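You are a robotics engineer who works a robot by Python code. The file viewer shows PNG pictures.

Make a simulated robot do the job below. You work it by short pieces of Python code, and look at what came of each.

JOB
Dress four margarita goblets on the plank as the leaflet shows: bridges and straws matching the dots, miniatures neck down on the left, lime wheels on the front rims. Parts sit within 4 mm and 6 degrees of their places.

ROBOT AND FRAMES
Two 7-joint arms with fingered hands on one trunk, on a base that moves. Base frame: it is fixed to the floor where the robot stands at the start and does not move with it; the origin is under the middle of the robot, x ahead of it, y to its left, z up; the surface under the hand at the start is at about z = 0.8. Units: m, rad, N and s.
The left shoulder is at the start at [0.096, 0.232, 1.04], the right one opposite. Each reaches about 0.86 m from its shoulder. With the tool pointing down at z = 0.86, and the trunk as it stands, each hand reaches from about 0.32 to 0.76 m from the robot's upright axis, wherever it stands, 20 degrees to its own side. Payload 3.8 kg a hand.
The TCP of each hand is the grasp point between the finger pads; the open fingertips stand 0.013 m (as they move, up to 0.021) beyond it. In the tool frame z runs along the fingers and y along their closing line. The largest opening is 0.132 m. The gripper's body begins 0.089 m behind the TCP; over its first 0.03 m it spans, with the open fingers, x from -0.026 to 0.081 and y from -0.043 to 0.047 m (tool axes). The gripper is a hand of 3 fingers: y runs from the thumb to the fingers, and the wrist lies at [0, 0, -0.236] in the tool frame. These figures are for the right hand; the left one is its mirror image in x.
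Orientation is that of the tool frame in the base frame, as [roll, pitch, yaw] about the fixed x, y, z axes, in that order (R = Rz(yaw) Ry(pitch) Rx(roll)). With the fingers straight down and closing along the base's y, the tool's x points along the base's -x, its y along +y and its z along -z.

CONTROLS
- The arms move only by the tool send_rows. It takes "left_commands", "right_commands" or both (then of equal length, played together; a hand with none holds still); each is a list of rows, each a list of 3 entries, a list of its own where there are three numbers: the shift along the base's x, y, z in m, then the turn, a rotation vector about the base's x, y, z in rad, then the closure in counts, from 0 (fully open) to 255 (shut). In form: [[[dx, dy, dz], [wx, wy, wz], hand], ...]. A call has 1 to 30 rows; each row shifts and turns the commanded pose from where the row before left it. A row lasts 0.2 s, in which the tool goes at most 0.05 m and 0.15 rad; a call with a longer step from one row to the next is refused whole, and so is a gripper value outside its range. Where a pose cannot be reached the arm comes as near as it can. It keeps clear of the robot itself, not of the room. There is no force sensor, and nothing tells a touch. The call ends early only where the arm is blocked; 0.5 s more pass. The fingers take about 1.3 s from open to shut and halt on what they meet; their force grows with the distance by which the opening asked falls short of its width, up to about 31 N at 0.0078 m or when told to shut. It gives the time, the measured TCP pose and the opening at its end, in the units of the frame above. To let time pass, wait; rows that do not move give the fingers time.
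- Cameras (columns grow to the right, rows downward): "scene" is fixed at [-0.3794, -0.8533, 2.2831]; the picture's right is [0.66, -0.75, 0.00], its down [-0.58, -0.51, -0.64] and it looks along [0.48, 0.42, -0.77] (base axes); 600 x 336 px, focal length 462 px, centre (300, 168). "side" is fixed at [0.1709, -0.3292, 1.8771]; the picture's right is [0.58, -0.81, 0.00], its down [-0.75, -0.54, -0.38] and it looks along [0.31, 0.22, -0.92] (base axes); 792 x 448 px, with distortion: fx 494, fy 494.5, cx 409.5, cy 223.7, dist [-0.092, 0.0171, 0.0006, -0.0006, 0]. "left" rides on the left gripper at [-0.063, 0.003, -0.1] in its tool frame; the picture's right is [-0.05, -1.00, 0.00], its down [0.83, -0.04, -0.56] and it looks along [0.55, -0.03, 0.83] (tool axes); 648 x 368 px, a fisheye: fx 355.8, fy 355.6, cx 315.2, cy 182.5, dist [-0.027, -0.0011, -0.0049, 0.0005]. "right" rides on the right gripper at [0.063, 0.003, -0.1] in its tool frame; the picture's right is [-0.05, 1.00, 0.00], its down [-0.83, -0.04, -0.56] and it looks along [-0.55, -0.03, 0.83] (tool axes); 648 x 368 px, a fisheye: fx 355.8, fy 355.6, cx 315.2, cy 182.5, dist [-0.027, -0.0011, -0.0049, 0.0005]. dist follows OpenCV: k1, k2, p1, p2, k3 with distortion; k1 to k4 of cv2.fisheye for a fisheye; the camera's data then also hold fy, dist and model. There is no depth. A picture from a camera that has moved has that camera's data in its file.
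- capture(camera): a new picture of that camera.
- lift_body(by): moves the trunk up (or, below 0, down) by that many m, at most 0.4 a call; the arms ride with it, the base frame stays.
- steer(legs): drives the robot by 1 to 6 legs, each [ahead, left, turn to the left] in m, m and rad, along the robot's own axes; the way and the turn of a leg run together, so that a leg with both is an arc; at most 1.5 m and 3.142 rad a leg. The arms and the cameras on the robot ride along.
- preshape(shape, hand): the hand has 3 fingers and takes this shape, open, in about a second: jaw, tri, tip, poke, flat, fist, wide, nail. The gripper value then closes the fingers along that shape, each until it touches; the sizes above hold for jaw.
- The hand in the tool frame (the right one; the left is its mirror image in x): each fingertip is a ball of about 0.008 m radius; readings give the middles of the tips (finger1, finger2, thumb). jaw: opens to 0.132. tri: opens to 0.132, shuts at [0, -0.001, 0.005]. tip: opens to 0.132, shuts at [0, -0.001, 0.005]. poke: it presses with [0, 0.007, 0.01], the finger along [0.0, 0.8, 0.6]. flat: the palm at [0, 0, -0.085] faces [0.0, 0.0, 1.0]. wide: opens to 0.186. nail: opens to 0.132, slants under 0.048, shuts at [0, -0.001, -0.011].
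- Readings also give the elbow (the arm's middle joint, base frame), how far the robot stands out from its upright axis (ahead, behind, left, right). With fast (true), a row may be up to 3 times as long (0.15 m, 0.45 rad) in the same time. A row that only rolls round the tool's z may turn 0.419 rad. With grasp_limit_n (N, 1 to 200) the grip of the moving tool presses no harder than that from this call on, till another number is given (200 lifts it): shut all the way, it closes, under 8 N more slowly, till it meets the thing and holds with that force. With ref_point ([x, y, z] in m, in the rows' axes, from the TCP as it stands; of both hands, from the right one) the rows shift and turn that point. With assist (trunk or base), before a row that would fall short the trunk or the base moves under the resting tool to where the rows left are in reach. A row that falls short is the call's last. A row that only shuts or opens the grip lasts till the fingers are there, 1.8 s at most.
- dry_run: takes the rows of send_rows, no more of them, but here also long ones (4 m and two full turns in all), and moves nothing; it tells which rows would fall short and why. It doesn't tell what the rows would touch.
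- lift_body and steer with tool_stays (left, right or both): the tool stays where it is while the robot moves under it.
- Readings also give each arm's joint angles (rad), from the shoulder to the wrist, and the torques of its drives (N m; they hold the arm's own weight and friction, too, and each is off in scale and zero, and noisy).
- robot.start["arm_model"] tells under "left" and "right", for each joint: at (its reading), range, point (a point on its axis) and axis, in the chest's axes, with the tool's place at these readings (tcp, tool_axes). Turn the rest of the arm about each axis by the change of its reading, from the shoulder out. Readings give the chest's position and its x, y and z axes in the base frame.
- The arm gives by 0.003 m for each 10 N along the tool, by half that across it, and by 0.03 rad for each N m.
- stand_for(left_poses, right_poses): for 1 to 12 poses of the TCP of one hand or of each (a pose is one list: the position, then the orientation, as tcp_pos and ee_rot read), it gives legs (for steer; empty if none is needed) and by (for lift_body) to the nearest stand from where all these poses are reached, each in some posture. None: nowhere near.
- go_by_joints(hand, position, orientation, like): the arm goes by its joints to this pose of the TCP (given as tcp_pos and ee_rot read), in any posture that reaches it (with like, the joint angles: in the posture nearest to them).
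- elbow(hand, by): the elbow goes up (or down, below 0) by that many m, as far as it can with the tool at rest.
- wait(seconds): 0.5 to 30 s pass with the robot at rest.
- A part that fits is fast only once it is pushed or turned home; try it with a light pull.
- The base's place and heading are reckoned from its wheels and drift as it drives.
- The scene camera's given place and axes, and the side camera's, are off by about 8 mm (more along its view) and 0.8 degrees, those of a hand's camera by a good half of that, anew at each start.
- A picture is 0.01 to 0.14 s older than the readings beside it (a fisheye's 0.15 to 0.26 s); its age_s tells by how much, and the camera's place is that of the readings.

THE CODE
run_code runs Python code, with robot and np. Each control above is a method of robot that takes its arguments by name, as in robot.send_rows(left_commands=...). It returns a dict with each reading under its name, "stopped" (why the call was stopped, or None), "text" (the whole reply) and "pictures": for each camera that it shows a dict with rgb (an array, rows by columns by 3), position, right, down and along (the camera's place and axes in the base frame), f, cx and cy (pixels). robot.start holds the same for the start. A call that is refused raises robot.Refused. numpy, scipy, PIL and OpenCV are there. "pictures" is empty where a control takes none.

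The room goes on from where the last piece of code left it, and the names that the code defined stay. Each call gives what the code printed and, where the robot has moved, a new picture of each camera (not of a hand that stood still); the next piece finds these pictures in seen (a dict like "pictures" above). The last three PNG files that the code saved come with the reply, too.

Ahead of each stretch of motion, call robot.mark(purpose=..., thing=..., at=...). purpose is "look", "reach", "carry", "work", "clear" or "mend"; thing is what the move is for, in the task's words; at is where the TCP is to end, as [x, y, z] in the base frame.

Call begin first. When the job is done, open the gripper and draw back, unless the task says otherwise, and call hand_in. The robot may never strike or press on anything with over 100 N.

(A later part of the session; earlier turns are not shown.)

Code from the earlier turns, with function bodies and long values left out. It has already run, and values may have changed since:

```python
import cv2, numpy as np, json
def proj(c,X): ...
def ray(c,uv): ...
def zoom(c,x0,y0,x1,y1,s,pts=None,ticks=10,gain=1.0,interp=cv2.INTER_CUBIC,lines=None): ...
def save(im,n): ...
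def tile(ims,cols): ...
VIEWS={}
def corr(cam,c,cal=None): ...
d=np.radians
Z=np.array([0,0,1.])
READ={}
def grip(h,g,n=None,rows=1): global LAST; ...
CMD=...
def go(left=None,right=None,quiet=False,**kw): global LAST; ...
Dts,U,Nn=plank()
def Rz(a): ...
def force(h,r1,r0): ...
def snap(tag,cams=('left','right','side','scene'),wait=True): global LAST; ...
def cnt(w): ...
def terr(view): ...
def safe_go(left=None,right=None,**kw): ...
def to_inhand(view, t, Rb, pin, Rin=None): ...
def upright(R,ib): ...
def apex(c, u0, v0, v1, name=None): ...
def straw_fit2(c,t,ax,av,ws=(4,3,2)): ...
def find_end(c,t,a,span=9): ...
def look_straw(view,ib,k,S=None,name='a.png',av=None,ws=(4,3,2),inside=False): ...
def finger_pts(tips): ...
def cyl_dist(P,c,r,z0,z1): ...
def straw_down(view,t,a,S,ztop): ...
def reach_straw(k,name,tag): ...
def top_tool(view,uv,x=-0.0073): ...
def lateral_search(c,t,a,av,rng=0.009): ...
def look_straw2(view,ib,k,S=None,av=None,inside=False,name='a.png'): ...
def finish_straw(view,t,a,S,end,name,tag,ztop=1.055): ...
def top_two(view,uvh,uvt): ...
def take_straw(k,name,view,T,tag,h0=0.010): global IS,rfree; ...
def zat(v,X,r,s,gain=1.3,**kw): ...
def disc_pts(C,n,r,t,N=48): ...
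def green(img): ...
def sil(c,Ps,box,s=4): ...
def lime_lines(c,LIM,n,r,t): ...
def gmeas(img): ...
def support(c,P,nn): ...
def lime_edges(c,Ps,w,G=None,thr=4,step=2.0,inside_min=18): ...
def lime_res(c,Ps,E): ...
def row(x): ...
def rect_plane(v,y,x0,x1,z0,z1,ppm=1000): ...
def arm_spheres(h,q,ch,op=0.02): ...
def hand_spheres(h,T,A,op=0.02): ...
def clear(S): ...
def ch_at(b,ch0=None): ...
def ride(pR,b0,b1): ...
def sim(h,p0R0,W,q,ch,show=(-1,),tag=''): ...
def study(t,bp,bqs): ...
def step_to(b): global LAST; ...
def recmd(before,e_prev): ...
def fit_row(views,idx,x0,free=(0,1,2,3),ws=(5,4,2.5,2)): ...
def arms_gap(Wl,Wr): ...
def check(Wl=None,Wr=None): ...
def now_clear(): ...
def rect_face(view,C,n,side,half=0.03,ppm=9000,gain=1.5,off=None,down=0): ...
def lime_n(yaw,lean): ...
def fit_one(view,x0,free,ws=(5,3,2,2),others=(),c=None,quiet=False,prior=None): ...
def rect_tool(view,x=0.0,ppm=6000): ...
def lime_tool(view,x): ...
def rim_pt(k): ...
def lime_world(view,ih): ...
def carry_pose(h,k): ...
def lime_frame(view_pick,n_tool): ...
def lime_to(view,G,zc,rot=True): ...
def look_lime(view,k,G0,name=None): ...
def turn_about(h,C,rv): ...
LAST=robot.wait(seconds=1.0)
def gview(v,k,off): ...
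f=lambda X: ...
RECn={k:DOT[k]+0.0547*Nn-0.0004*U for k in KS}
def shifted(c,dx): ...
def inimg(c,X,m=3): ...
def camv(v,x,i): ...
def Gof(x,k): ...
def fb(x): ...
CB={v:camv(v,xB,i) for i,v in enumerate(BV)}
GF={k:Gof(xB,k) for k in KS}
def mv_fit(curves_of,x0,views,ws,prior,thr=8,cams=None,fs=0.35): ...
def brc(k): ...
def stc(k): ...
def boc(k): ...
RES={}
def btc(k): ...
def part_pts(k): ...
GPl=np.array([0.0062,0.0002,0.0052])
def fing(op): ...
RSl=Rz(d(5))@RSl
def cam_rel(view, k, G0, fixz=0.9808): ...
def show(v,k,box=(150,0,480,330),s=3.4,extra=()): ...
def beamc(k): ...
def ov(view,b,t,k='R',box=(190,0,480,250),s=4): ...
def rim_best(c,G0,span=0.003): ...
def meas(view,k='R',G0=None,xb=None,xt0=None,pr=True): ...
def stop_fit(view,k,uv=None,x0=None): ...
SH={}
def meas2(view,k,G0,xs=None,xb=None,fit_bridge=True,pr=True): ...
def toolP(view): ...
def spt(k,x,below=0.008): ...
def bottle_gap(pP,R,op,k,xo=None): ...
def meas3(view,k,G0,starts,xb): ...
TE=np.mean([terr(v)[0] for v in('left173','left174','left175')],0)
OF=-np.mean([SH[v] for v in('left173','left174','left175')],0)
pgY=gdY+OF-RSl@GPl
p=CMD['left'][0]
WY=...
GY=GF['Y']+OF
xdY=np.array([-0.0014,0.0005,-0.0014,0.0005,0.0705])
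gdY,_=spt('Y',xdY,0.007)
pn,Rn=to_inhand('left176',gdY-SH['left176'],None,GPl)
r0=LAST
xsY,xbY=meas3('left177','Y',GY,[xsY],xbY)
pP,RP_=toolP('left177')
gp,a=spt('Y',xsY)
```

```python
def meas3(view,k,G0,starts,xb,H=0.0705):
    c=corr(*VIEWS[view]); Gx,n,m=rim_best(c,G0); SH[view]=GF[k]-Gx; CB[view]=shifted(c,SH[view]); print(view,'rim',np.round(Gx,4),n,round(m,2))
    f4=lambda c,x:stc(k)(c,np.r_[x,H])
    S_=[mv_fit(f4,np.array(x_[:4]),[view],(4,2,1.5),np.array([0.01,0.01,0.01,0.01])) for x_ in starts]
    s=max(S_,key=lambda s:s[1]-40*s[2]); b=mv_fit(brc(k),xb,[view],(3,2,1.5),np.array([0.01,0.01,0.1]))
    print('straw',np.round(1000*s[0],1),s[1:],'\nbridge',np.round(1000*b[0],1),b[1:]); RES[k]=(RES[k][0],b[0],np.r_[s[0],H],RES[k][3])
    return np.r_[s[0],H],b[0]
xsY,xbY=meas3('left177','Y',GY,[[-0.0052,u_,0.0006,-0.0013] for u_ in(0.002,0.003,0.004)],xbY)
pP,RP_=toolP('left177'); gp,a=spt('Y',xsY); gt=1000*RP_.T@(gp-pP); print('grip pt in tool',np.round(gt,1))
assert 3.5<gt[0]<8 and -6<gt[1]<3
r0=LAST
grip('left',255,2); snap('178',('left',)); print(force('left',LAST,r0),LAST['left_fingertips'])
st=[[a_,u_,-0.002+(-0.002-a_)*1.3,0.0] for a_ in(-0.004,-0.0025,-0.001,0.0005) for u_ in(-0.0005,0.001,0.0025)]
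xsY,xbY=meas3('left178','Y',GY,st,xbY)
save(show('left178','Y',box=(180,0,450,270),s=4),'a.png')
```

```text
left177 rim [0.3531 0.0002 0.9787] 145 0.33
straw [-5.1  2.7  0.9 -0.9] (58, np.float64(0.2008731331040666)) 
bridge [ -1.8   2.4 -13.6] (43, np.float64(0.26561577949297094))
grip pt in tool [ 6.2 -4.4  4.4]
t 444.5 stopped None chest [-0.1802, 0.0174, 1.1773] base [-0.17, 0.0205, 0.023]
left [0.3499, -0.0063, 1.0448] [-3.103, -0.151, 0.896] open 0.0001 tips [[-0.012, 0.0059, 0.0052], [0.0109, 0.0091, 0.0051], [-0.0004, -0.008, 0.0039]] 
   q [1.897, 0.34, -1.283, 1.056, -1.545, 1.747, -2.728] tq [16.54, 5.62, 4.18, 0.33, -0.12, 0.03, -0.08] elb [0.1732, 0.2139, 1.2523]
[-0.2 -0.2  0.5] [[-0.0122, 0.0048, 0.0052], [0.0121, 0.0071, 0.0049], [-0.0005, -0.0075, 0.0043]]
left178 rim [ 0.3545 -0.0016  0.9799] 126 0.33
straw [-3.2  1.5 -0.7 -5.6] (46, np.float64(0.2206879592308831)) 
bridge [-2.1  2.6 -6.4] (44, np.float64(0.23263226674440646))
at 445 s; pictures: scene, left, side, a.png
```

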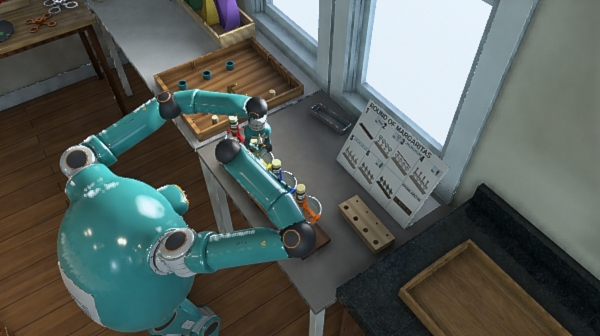

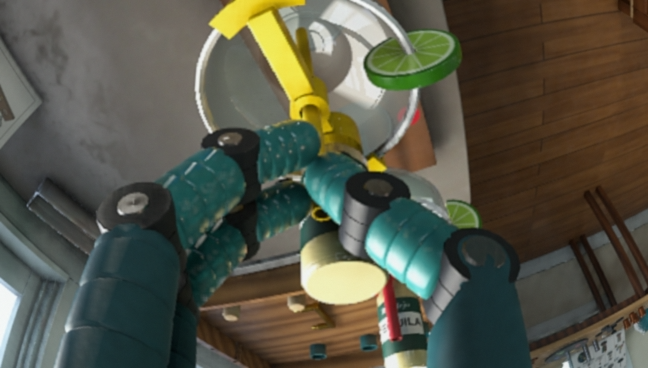

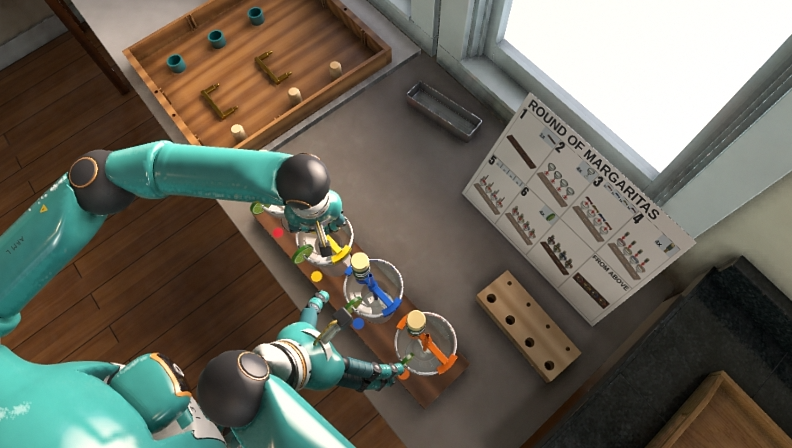

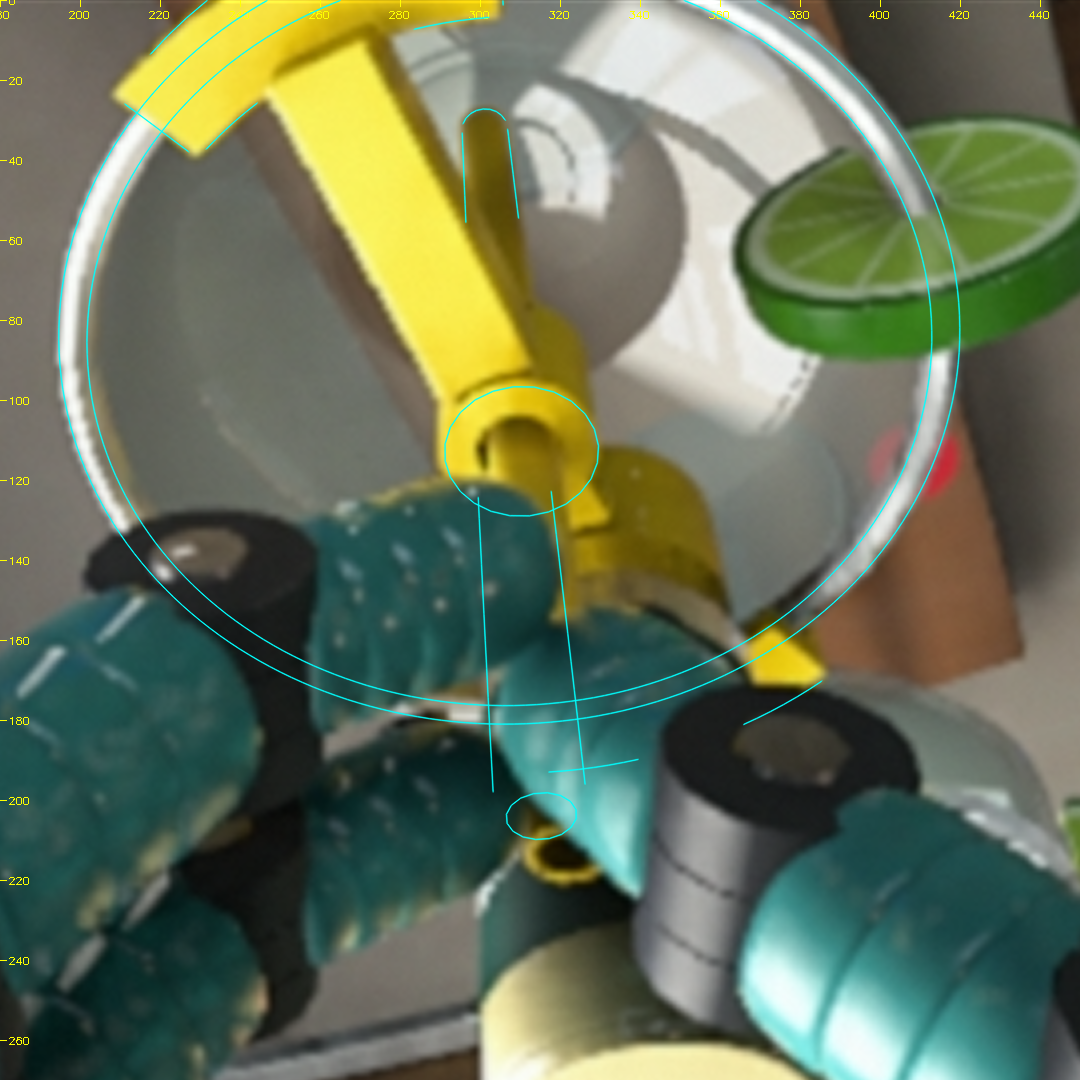

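```python
def top_from(view,k,uv,H=0.0705):
    c=CB[view]; z=GF[k][2]+H; r=ray(c,np.array(uv,float)); P=c['position']+r*(z-c['position'][2])/r[2]; return np.array([(P-RECn[k])@Nn,(P-RECn[k])@U])
t_=top_from('left178','Y',(321,212.5)); print(t_)
xsY,xbY=meas3('left178','Y',GY,[[t_[0],t_[1],-0.0007,-0.0056]],xbY)
pP,RP_=toolP('left178'); gp,a=spt('Y',np.r_[t_,xsY[2:]]); gt=1000*RP_.T@(gp-pP); print('grip pt in tool',np.round(gt,1))
tips=1000*np.array(LAST['left_fingertips']); print([np.linalg.norm((t-gt)[:2]) for t in tips])
save(tile([zoom(CB[v],280,150,360,240,9,ticks=10,gain=1.5) for v in('left177','left178')],2),'a.png')
```

```text
[-0.0033  0.0062]
left178 rim [ 0.3545 -0.0016  0.9799] 126 0.33
straw [-3.8  6.5 -0.5 -5.7] (45, np.float64(0.16111982812099412)) 
bridge [-2.1  2.6 -6.3] (45, np.float64(0.22267622487580713))
grip pt in tool [ 9.8 -4.1  4.6]
[np.float64(23.693217659554687), np.float64(11.430367368021146), np.float64(10.814696614642619)]
at 445 s; pictures: a.png
```

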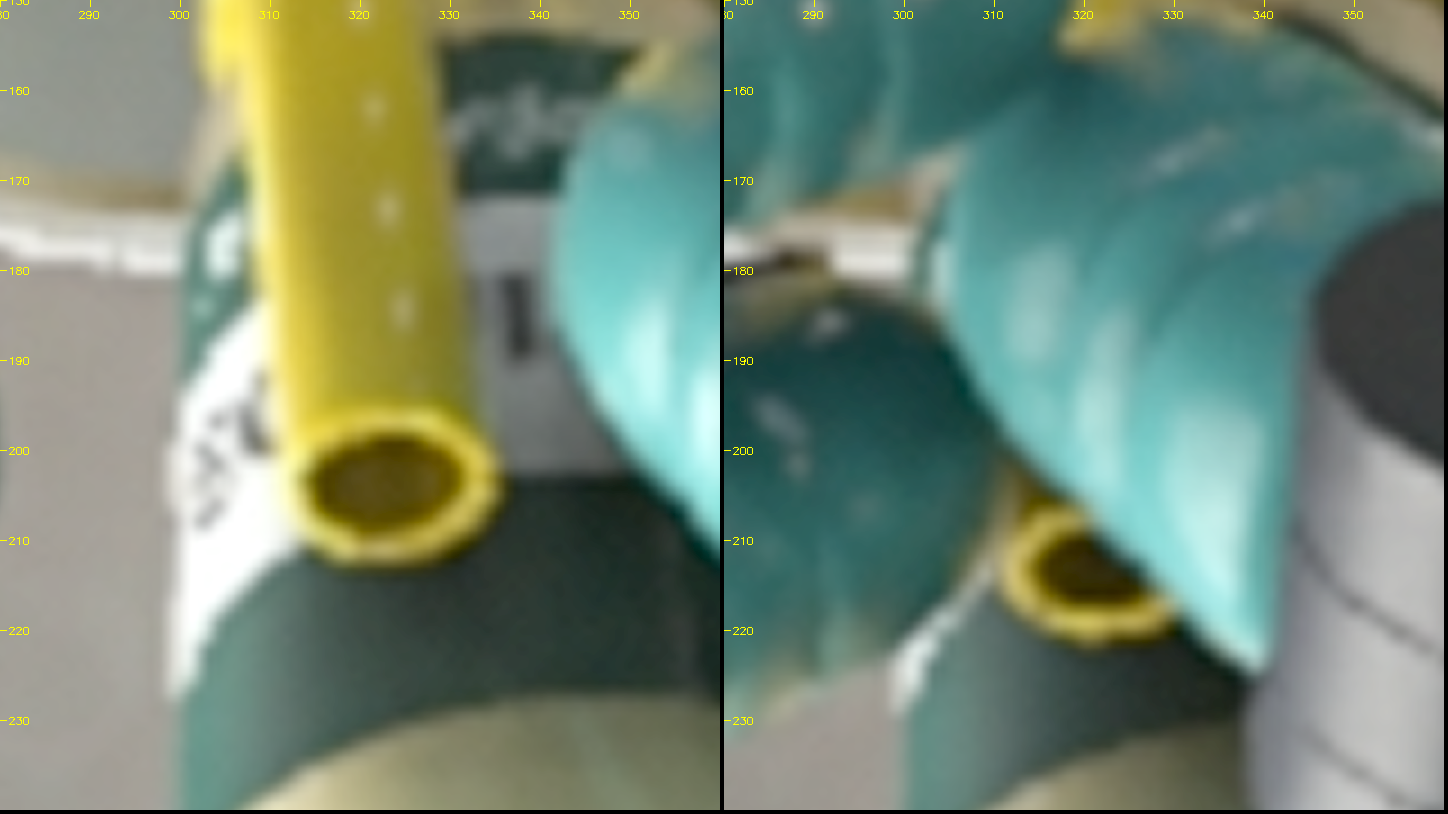

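```python
xY=np.array([-0.0036,0.0064,-0.0005,-0.0057,0.0705])
tp,a=spt('Y',xY,0.0); C=tp-a*(tp[2]-0.985)/a[2]; print(1000*np.array([(C-RECn['Y'])@Nn,(C-RECn['Y'])@U]))
rv=np.cross(a,Z); print(np.degrees(rv))
Cc=C-(pP-CMD['left'][0]); pn,Rn=turn_about('left',Cc,rv); pn=pn+0.0008*Nn-0.0004*U+0.0008*Z; print(1000*(pn-CMD['left'][0]))
r0=LAST
safe_go(left=[dict(p=pn,R=Rn,v=0.003,w=0.03)]); snap('179',('left',)); print(force('left',LAST,r0),LAST['left_fingertips'])
st=[[a_,u_,-0.0015,f_] for a_ in(-0.003,-0.0015,0.0) for u_ in(-0.0005,0.0015,0.0035) for f_ in(-0.002,0.002)]
xsY,xbY=meas3('left179','Y',GY,st,xbY)
save(show('left179','Y',box=(180,0,450,270),s=4),'a.png')
```

```text
[-2.2683  1.2021]
[ 4.6263  0.2304 -0.    ]
[ 0.9485 -5.4615  0.106 ]
left rows 4 err mm [ 4.4  0.1 -3.5] deg [ 0.52  0.37 -0.05]
t 446.3 stopped None chest [-0.1802, 0.0173, 1.1773] base [-0.17, 0.0205, 0.023]
left [0.3492, -0.0128, 1.0448] [-3.051, -0.212, 0.889] open 0.0001 tips [[-0.0122, 0.0048, 0.0052], [0.0125, 0.0061, 0.0056], [0.0001, -0.0062, 0.0037]] 
   q [1.932, 0.255, -1.319, 0.946, -1.559, 1.792, -2.761] tq [17.28, 6.2, 4.08, 0.61, 0.04, 0.29, -0.12] elb [0.1693, 0.1824, 1.2518]
[ 0.2 -0.4  0.2] [[-0.0122, 0.0048, 0.0052], [0.0125, 0.0061, 0.0056], [0.0001, -0.0062, 0.0037]]
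left179 rim [0.355  0.0002 0.9801] 135 0.34
straw [ 0.3  0.5 -1.1 -3.7] (38, np.float64(0.396343893258546)) 
bridge [-2.5  2.3  2.6] (42, np.float64(0.358940410920367))
at 447 s; pictures: scene, left, side, a.png
```

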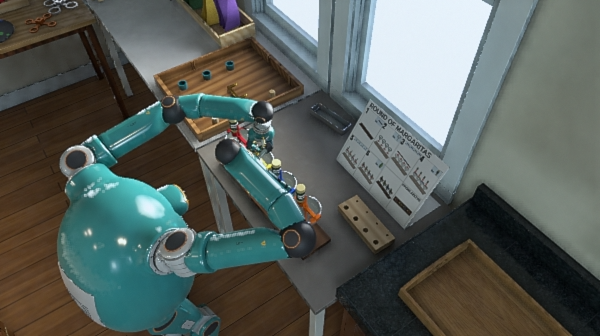

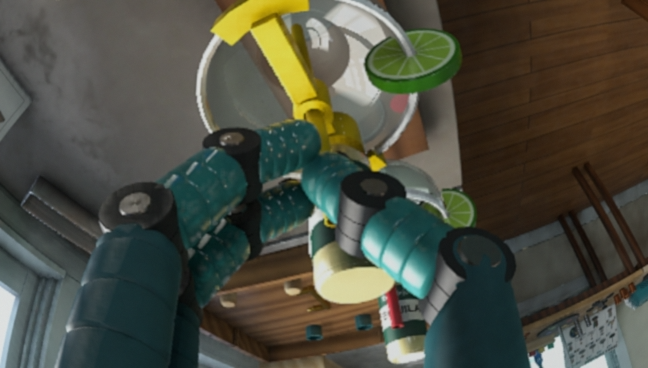

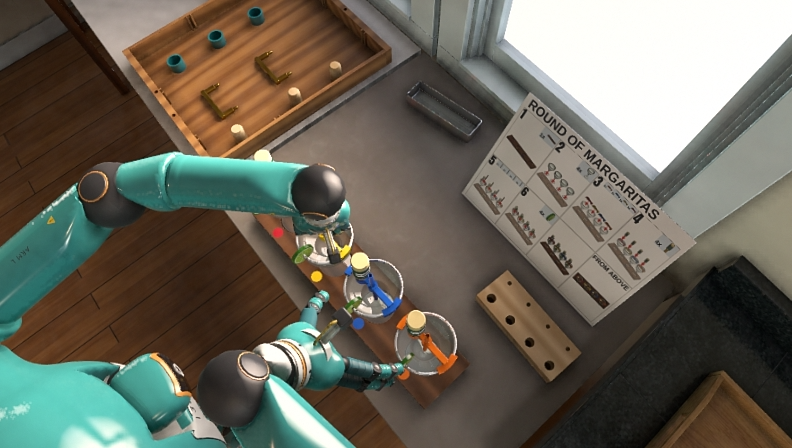

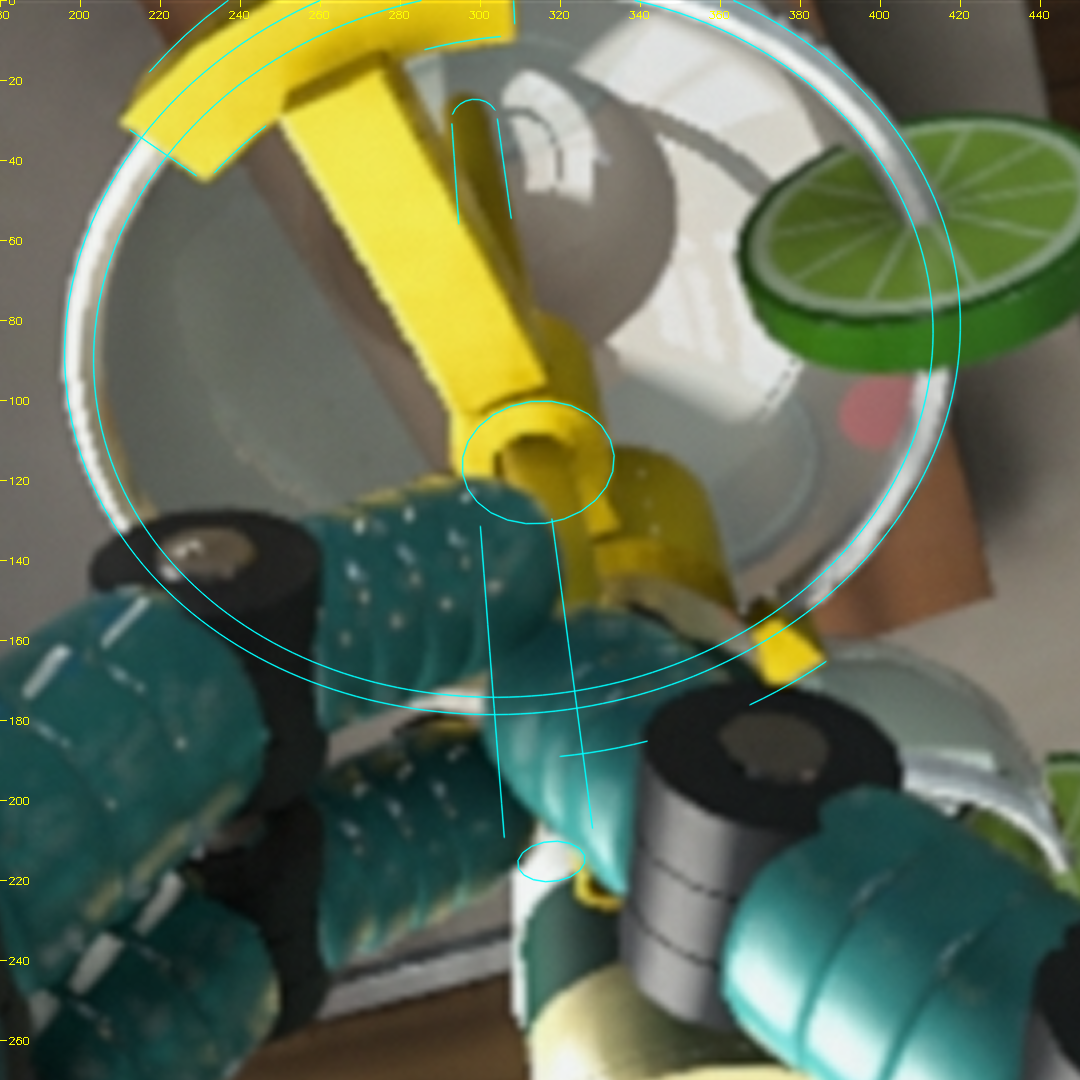

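```python
grip('left',cnt(0.02)); snap('180',('left',))
c=corr(*VIEWS['left180'])
save(zoom(c,180,0,450,330,4,ticks=10,gain=1.3),'a.png')
```

```text
t 447.7 stopped None chest [-0.1802, 0.0174, 1.1773] base [-0.17, 0.0205, 0.023]
left [0.3492, -0.0126, 1.0448] [-3.051, -0.212, 0.889] open 0.0212 tips [[-0.0121, 0.0183, 0.0062], [0.0118, 0.0184, 0.0054], [-0.0005, -0.0185, 0.0043]] 
   q [1.932, 0.255, -1.318, 0.946, -1.559, 1.792, -2.759] tq [16.94, 5.28, 3.81, 0.04, -0.08, 0.13, -0.1] elb [0.1693, 0.1824, 1.2518]
at 448 s; pictures: scene, left, side, a.png
```

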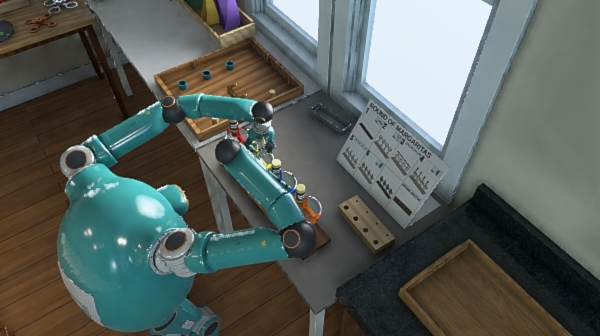

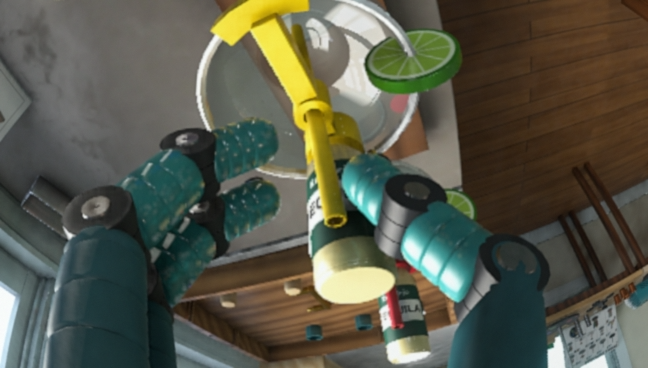

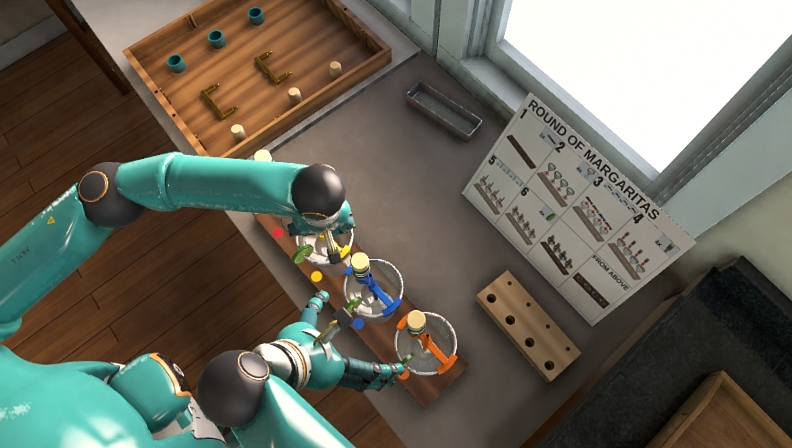

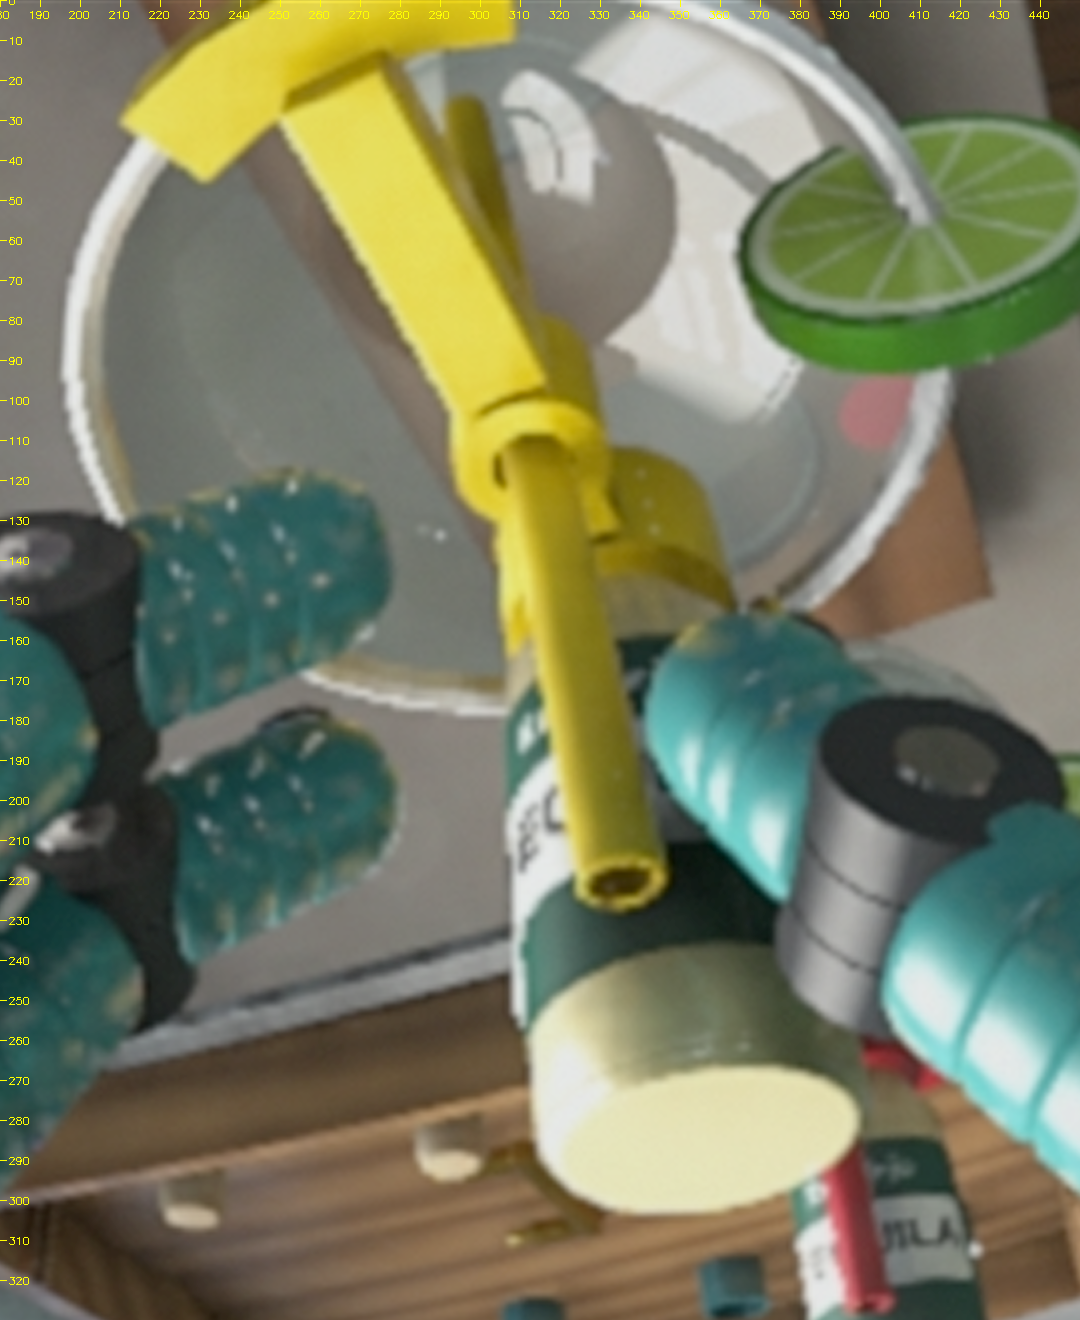

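```python
CB['left180']=CB['left179']; t_=top_from('left180','Y',(335.5,220.5)); print(t_)
xsY,xbY=meas3('left180','Y',GY,[[t_[0],t_[1],-0.0,-0.005]],xbY)
pP,RP_=toolP('left180'); gp,a=spt('Y',xsY); gt=1000*RP_.T@(gp-pP); print('grip pt in tool',np.round(gt,1))
for vs in(['left176'],['left177'],['left180'],['left176','left177','left180']):
    r_=mv_fit(btc('Y'),np.array([-0.0025,-0.001,0.0865,0.0149]),vs,(6,3,2),np.array([0.01,0.01,0.0005,0.0002]),thr=5); print(vs,np.round(1000*r_[0],1),r_[1:])
    r2=mv_fit(boc('Y'),RES['Y'][3],vs,(4,2,1.5),np.array([0.01,0.01,0.05,0.05])); print('    ',np.round(1000*r2[0],1),r2[1:])
c=CB['left180']; save(show('left180','Y',box=(180,0,450,330),s=4,extra=[proj(c,q[0]) for q in btc('Y')(c,r_[0])]),'a.png')
```

```text
[-0.0041  0.0063]
left180 rim [0.355  0.0002 0.9802] 140 0.29
straw [-3.8  6.4  0.  -5.1] (52, np.float64(0.11222697839997)) 
bridge [ -1.7   2.8 -14.1] (37, np.float64(0.2917157028372854))
grip pt in tool [14.8 -8.9  6.6]
['left176'] [-2.9 -1.9 87.9 14.9] (42, np.float64(0.24516098562563418))
     [ -4.   -4.2 -23.2 -41.6] (29, np.float64(0.13397980411764843))
['left177'] [-2.2 -0.7 86.5 14.9] (48, np.float64(0.33821111747625415))
     [ -3.   -2.2 -18.3 -35.4] (28, np.float64(0.20379084752563362))
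['left180'] [-2.3 -0.8 86.7 14.9] (49, np.float64(0.3870067794527055))
     [ -2.5  -2.1  16.8 -28.9] (24, np.float64(0.19682876894076065))
['left176', 'left177', 'left180'] [-2.2 -0.6 86.5 14.9] (138, np.float64(0.3763244200422776))
     [-2.6 -1.2  9.6 28.3] (79, np.float64(0.2872354443249007))
at 448 s; pictures: a.png
```

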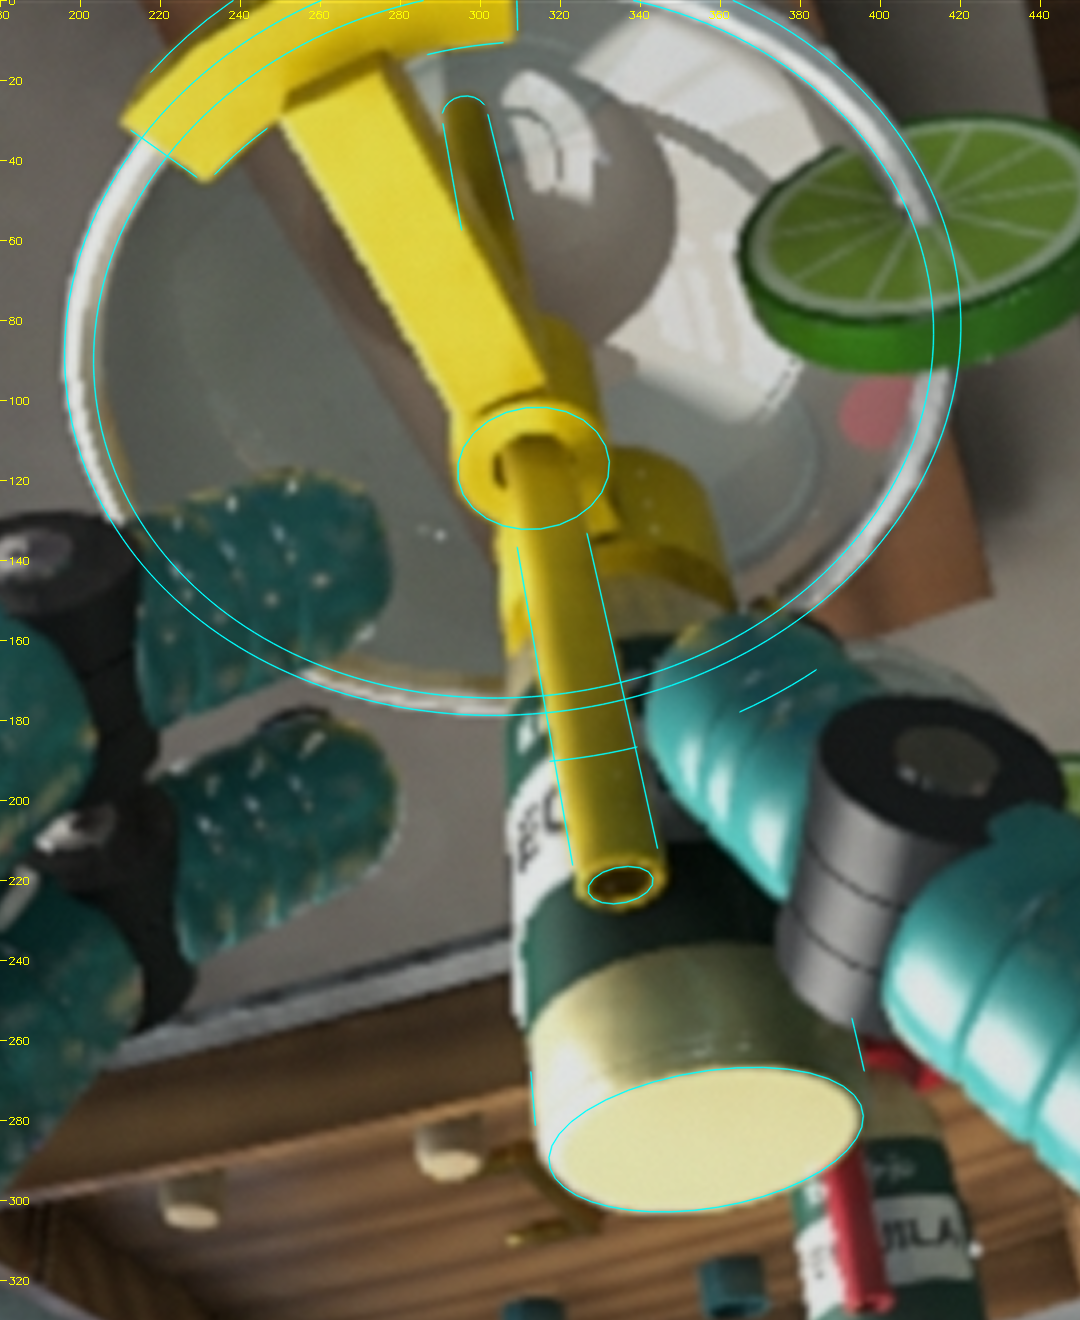

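```python
xo=np.array([-0.0023,-0.0004]); GPi=np.array([0.0046,0.0002,0.0045])
gp,a=spt('Y',xsY,0.007)
for y in(-12,-9,-6,-3,0,3):
    R_=Rz(d(y))@RP_; p_=gp-R_@GPi
    print(y,[bottle_gap(p_,R_,op,'Y',xo)[2][1:] for op in(0.02,0.012,0.003)])
xr=np.array([0.0002,0.0017,0.0023,0.0005,0.0705]); p_,R_=toolP('left174'); print(np.round(1000*R_.T@(spt('R',xr)[0]-p_),1),READ['left174']['left_fingertips'])
```

```text
-12 [[np.float64(8.9), np.float64(-0.1)], [np.float64(5.1), np.float64(-0.8)], [np.float64(1.1), np.float64(-0.8)]]
-9 [[np.float64(8.2), np.float64(0.8)], [np.float64(4.5), np.float64(-0.0)], [np.float64(0.5), np.float64(-0.2)]]
-6 [[np.float64(7.5), np.float64(1.7)], [np.float64(3.8), np.float64(0.7)], [np.float64(-0.1), np.float64(0.4)]]
-3 [[np.float64(6.7), np.float64(2.6)], [np.float64(3.2), np.float64(1.5)], [np.float64(-0.7), np.float64(1.0)]]
0 [[np.float64(6.0), np.float64(3.4)], [np.float64(2.5), np.float64(2.2)], [np.float64(-1.3), np.float64(1.5)]]
3 [[np.float64(5.2), np.float64(4.3)], [np.float64(1.8), np.float64(2.9)], [np.float64(-1.9), np.float64(2.0)]]
[ 5.6 -1.5  5.9] [[-0.0118, 0.0065, 0.0036], [0.0117, 0.0076, 0.0061], [0.0004, -0.0114, 0.0036]]
at 448 s; pictures: none, as the robot has not moved
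```

```python
robot.mark(purpose='mend',thing='yellow straw',at=list(gp-SH['left180']))
Rw=Rz(d(-6))@RP_; pw=gp-Rw@GPi-0.0005*U
pn=CMD['left'][0]+(pw-pP); Rn=Rz(d(-6))@CMD['left'][1]; print(1000*(pw-pP))
r0=LAST
safe_go(left=[dict(p=pn,R=Rn,v=0.005,w=0.05)]); snap('181',('left',)); print(force('left',LAST,r0))
xsY,xbY=meas3('left181','Y',GY,[xsY],xbY)
pP,RP_=toolP('left181'); gp,a=spt('Y',xsY,0.007); gt=1000*RP_.T@(gp-pP); print('grip pt in tool',np.round(gt,1),[bottle_gap(pP,RP_,op,'Y',xo)[2][1:] for op in(0.02,0.012,0.003)])
r_=mv_fit(btc('Y'),np.array([-0.0025,-0.001,0.0865,0.0149]),['left181'],(6,3,2),np.array([0.01,0.01,0.0005,0.0002]),thr=5); print(np.round(1000*r_[0],1),r_[1:])
c=CB['left181']; save(show('left181','Y',box=(180,0,450,330),s=4,extra=[proj(c,q[0]) for q in btc('Y')(c,r_[0])]),'a.png')
```

```text
[-1.3181 13.7259  1.9136]
left rows 4 err mm [ 5.8 -0.4 -2.7] deg [0.59 0.19 0.04]
t 449.4 stopped None chest [-0.1802, 0.0173, 1.1773] base [-0.17, 0.0205, 0.023]
left [0.3493, 0.0004, 1.0475] [-3.052, -0.214, 0.786] open 0.0215 tips [[-0.0121, 0.0183, 0.0062], [0.0118, 0.0184, 0.0054], [-0.0005, -0.0185, 0.0043]] 
   q [1.918, 0.325, -1.316, 1.061, -1.566, 1.778, -2.82] tq [16.7, 6.08, 4.72, -0.08, 0.04, 0.24, -0.15] elb [0.1749, 0.2056, 1.2579]
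[ 0.2  0.2 -0.4]
left181 rim [ 0.3533 -0.0012  0.9803] 111 0.22
straw [-4.3  6.4  0.1 -5.4] (60, np.float64(0.2678682040805752)) 
bridge [ -1.6   2.3 -10.9] (35, np.float64(0.25138379282437534))
grip pt in tool [ 4.1 -0.1  5.1] [[np.float64(7.4), np.float64(1.7)], [np.float64(3.7), np.float64(0.7)], [np.float64(-0.2), np.float64(0.4)]]
[-2.1  0.2 86.4 14.9] (46, np.float64(0.4124443890945942))
at 450 s; pictures: scene, left, side, a.png
```

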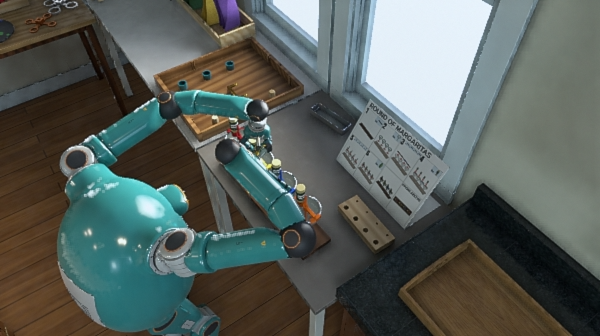

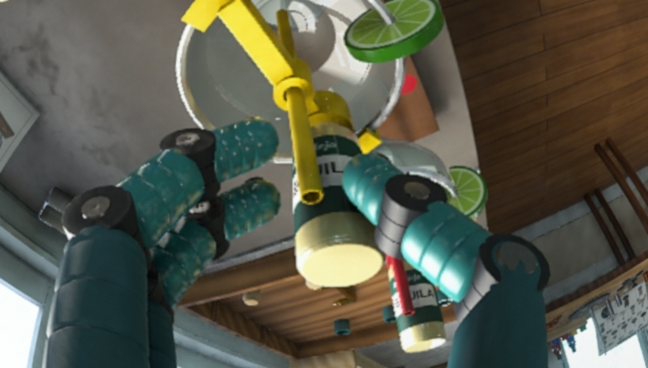

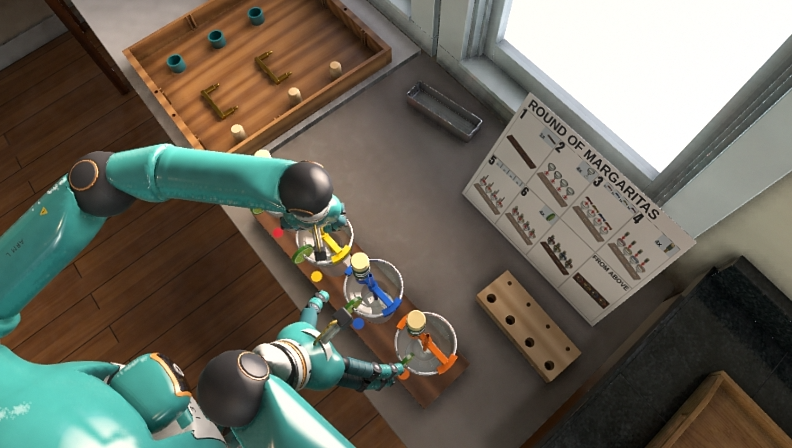

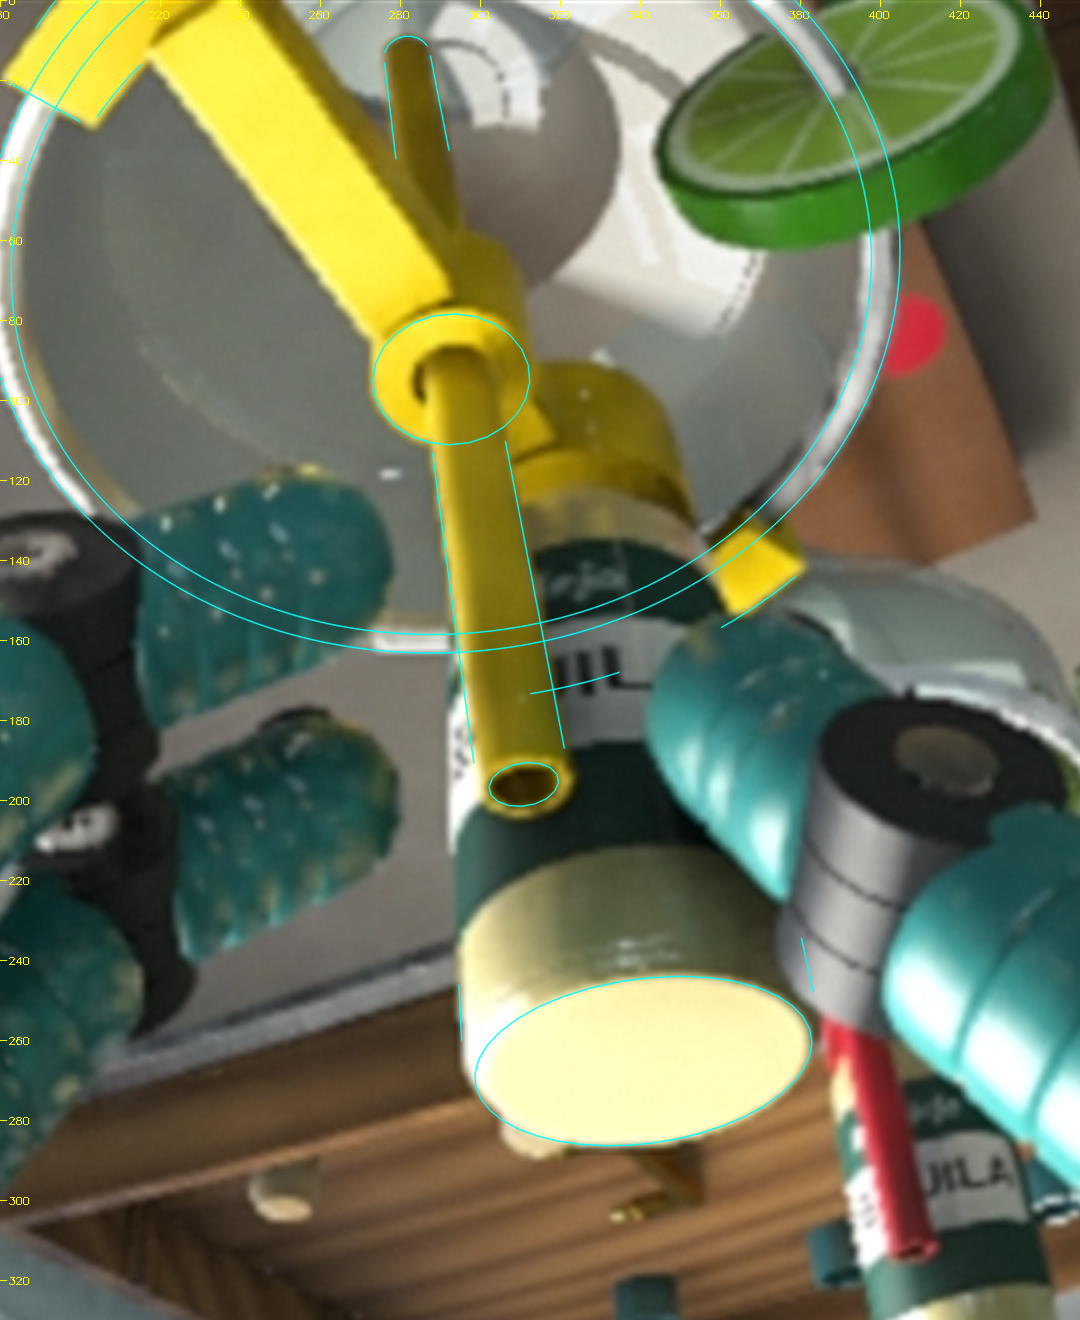

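```python
r0=LAST
grip('left',255,2); snap('182',('left',)); print(force('left',LAST,r0),LAST['left_fingertips'])
st=[[a_,u_,-0.002+(-0.002-a_)*1.3,0.0015+(0.0015-u_)*1.3] for a_ in(-0.0055,-0.004,-0.0025) for u_ in(0.002,0.004,0.006,0.008)]
xsY,xbY=meas3('left182','Y',GY,st,xbY)
pP,RP_=toolP('left182'); gp,a=spt('Y',xsY,0.007); gt=1000*RP_.T@(gp-pP); print('grip pt in tool',np.round(gt,1))
r_=mv_fit(btc('Y'),np.array([-0.0025,0,0.0865,0.0149]),['left182'],(6,3,2),np.array([0.01,0.01,0.0005,0.0002]),thr=5); print(np.round(1000*r_[0],1),r_[1:])
c=CB['left182']; save(show('left182','Y',box=(180,0,450,330),s=4,extra=[proj(c,q[0]) for q in btc('Y')(c,r_[0])]),'a.png')
```

```text
t 451.6 stopped None chest [-0.1803, 0.0173, 1.1773] base [-0.17, 0.0205, 0.023]
left [0.3493, 0.0003, 1.0478] [-3.053, -0.214, 0.786] open 0.0 tips [[-0.0117, 0.0058, 0.0053], [0.0126, 0.009, 0.0061], [-0.0001, -0.009, 0.0042]] 
   q [1.92, 0.325, -1.316, 1.059, -1.566, 1.78, -2.82] tq [16.5, 5.73, 4.48, -0.22, -0.04, 0.25, -0.15] elb [0.1749, 0.2056, 1.2579]
[ 0.2 -0.   0.4] [[-0.0117, 0.0058, 0.0053], [0.0126, 0.009, 0.0061], [-0.0001, -0.009, 0.0042]]
left182 rim [ 0.3543 -0.0007  0.9792] 114 0.38
straw [-3.7  8.7 -0.5 -5.7] (49, np.float64(0.18195374147719093)) 
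bridge [-2.9  2.3  8.3] (37, np.float64(0.14078387344880666))
grip pt in tool [ 7.1 -0.4  7.1]
[-2.8  0.2 87.2 15. ] (43, np.float64(0.4046229322298301))
at 452 s; pictures: scene, left, side, a.png
```

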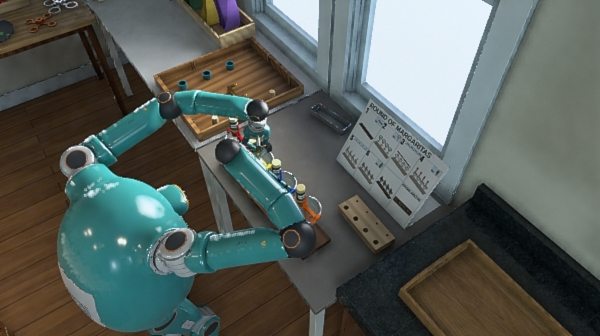

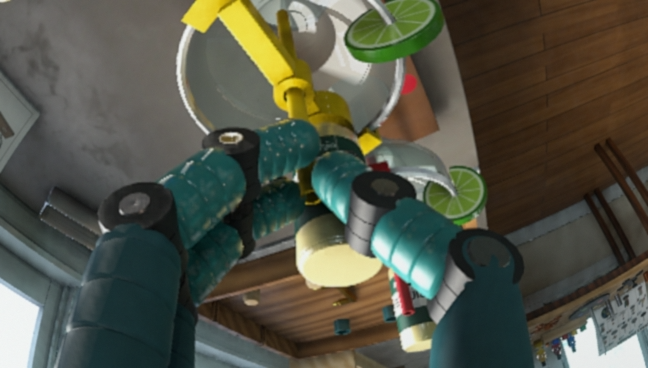

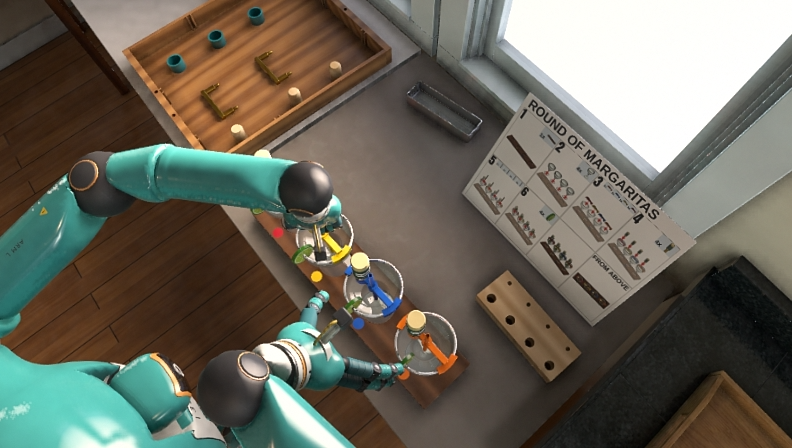

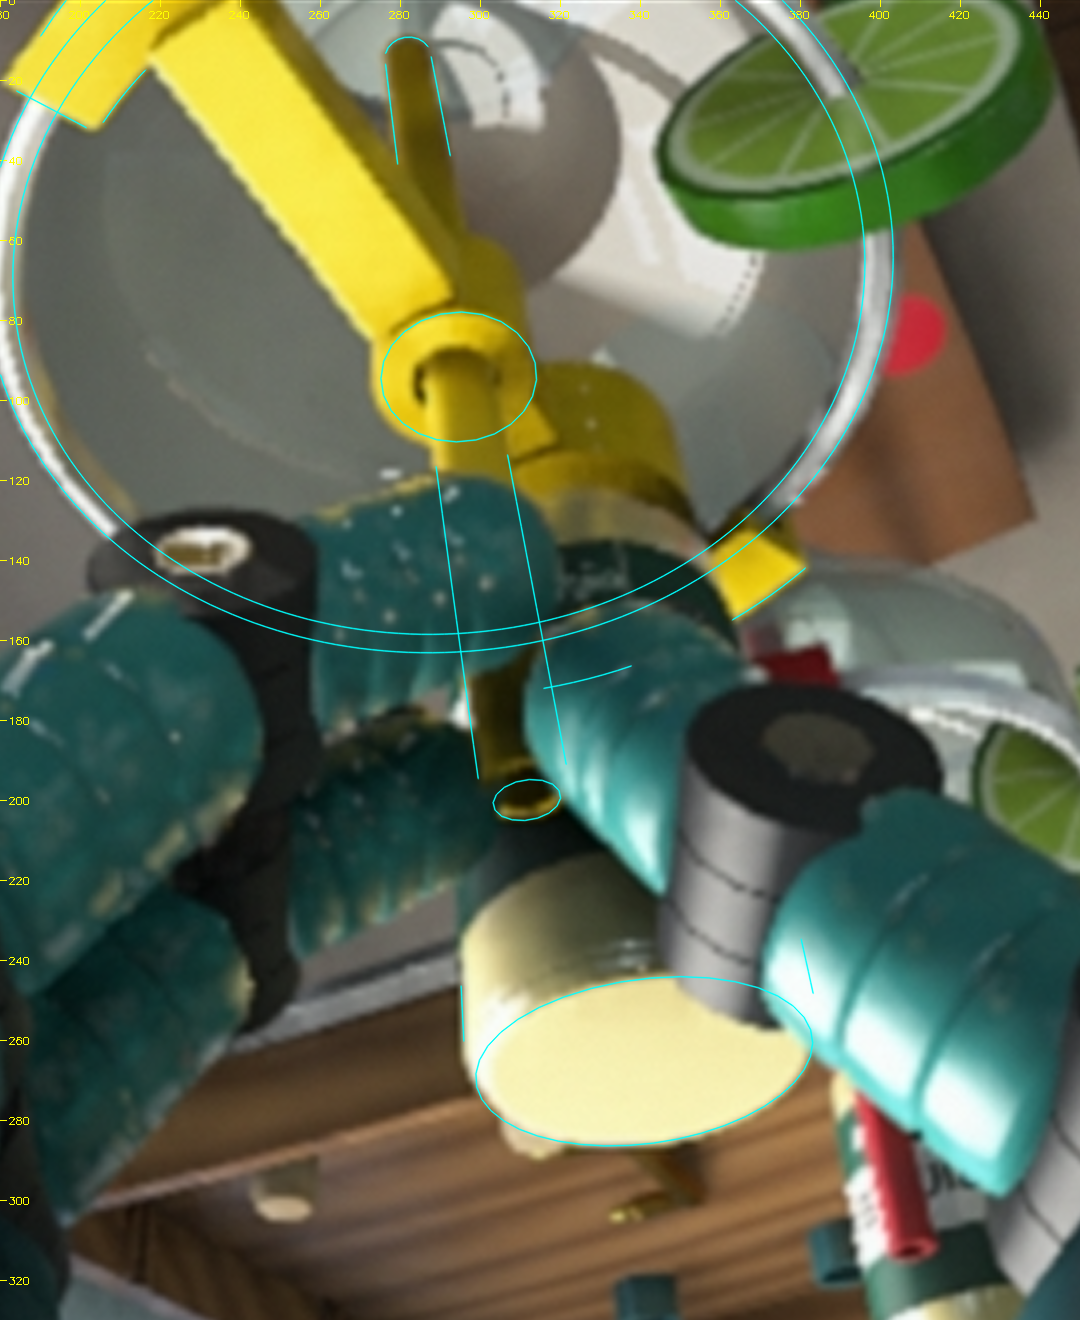

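```python
pP,RP_=toolP('left181')
xY=np.array([-0.0040,0.0068,0.0,-0.0054,0.0705])
tp,a=spt('Y',xY,0.0); C=tp-a*(tp[2]-0.985)/a[2]; print(1000*np.array([(C-RECn['Y'])@Nn,(C-RECn['Y'])@U]))
rv=np.cross(a,Z); print(np.degrees(rv))
Cc=C-(pP-CMD['left'][0]); pn,Rn=turn_about('left',Cc,rv); pn=pn+0.0008*Nn-0.0003*U+0.0012*Z; print(1000*(pn-CMD['left'][0]))
W=[dict(p=pn,R=Rn,v=0.003,w=0.03)]; check(W,None)
r0=LAST
safe_go(left=W); snap('183',('left',)); print(force('left',LAST,r0),LAST['left_fingertips'])
st=[[a_,u_,-0.0015,f_] for a_ in(-0.003,-0.0015,0.0) for u_ in(-0.0005,0.0015,0.0035) for f_ in(-0.002,0.002)]
xsY,xbY=meas3('left183','Y',GY,st,xbY)
save(show('left183','Y',box=(180,0,450,330),s=4),'a.png')
```

```text
[-2.2817  1.5591]
[ 4.7284  0.5499 -0.    ]
[ 1.331  -5.6731  1.0686]
 left 4 err 0.0001 q [ 1.95  0.26 -1.34  0.98 -1.57  1.83 -2.84] elb [0.17 0.18 1.26] q2max 0.33 q4 0.98..1.08 q6max 1.83 {'bot': (0.008, 0), 'straw': (-0.006, 0), 'gob': (0.052, 3), 'leaf': (0.379, 3)}
gap between arms (np.float64(0.087), 3)
every row is in reach
left fingertips at the last pose, as now bent (base frame): [[0.347, -0.015, 1.039], [0.366, -0.001, 1.044], [0.345, 0.003, 1.046]]
left rows 4 err mm [ 7.3 -0.9 -3. ] deg [0.69 0.21 0.13]
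t 453.2 stopped None chest [-0.1802, 0.0173, 1.1773] base [-0.17, 0.0205, 0.023]
left [0.3521, -0.0058, 1.0482] [-2.983, -0.266, 0.771] open 0.0 tips [[-0.0117, 0.0058, 0.0053], [0.0126, 0.009, 0.0061], [-0.0001, -0.009, 0.0042]] 
   q [1.955, 0.23, -1.353, 0.915, -1.576, 1.831, -2.88] tq [17.13, 5.84, 3.9, 0.06, -0.14, 0.18, -0.12] elb [0.1672, 0.1749, 1.254]
[-0.3 -0.7  0.1] [[-0.0117, 0.0058, 0.0053], [0.0126, 0.009, 0.0061], [-0.0001, -0.009, 0.0042]]
left183 rim [0.3537 0.0001 0.9807] 103 0.31
straw [ 0.   2.4 -4.9  1.9] (49, np.float64(0.22434586118464647)) 
bridge [-1.9  2.2 15.7] (34, np.float64(0.4040851686295931))
at 454 s; pictures: scene, left, side, a.png
```

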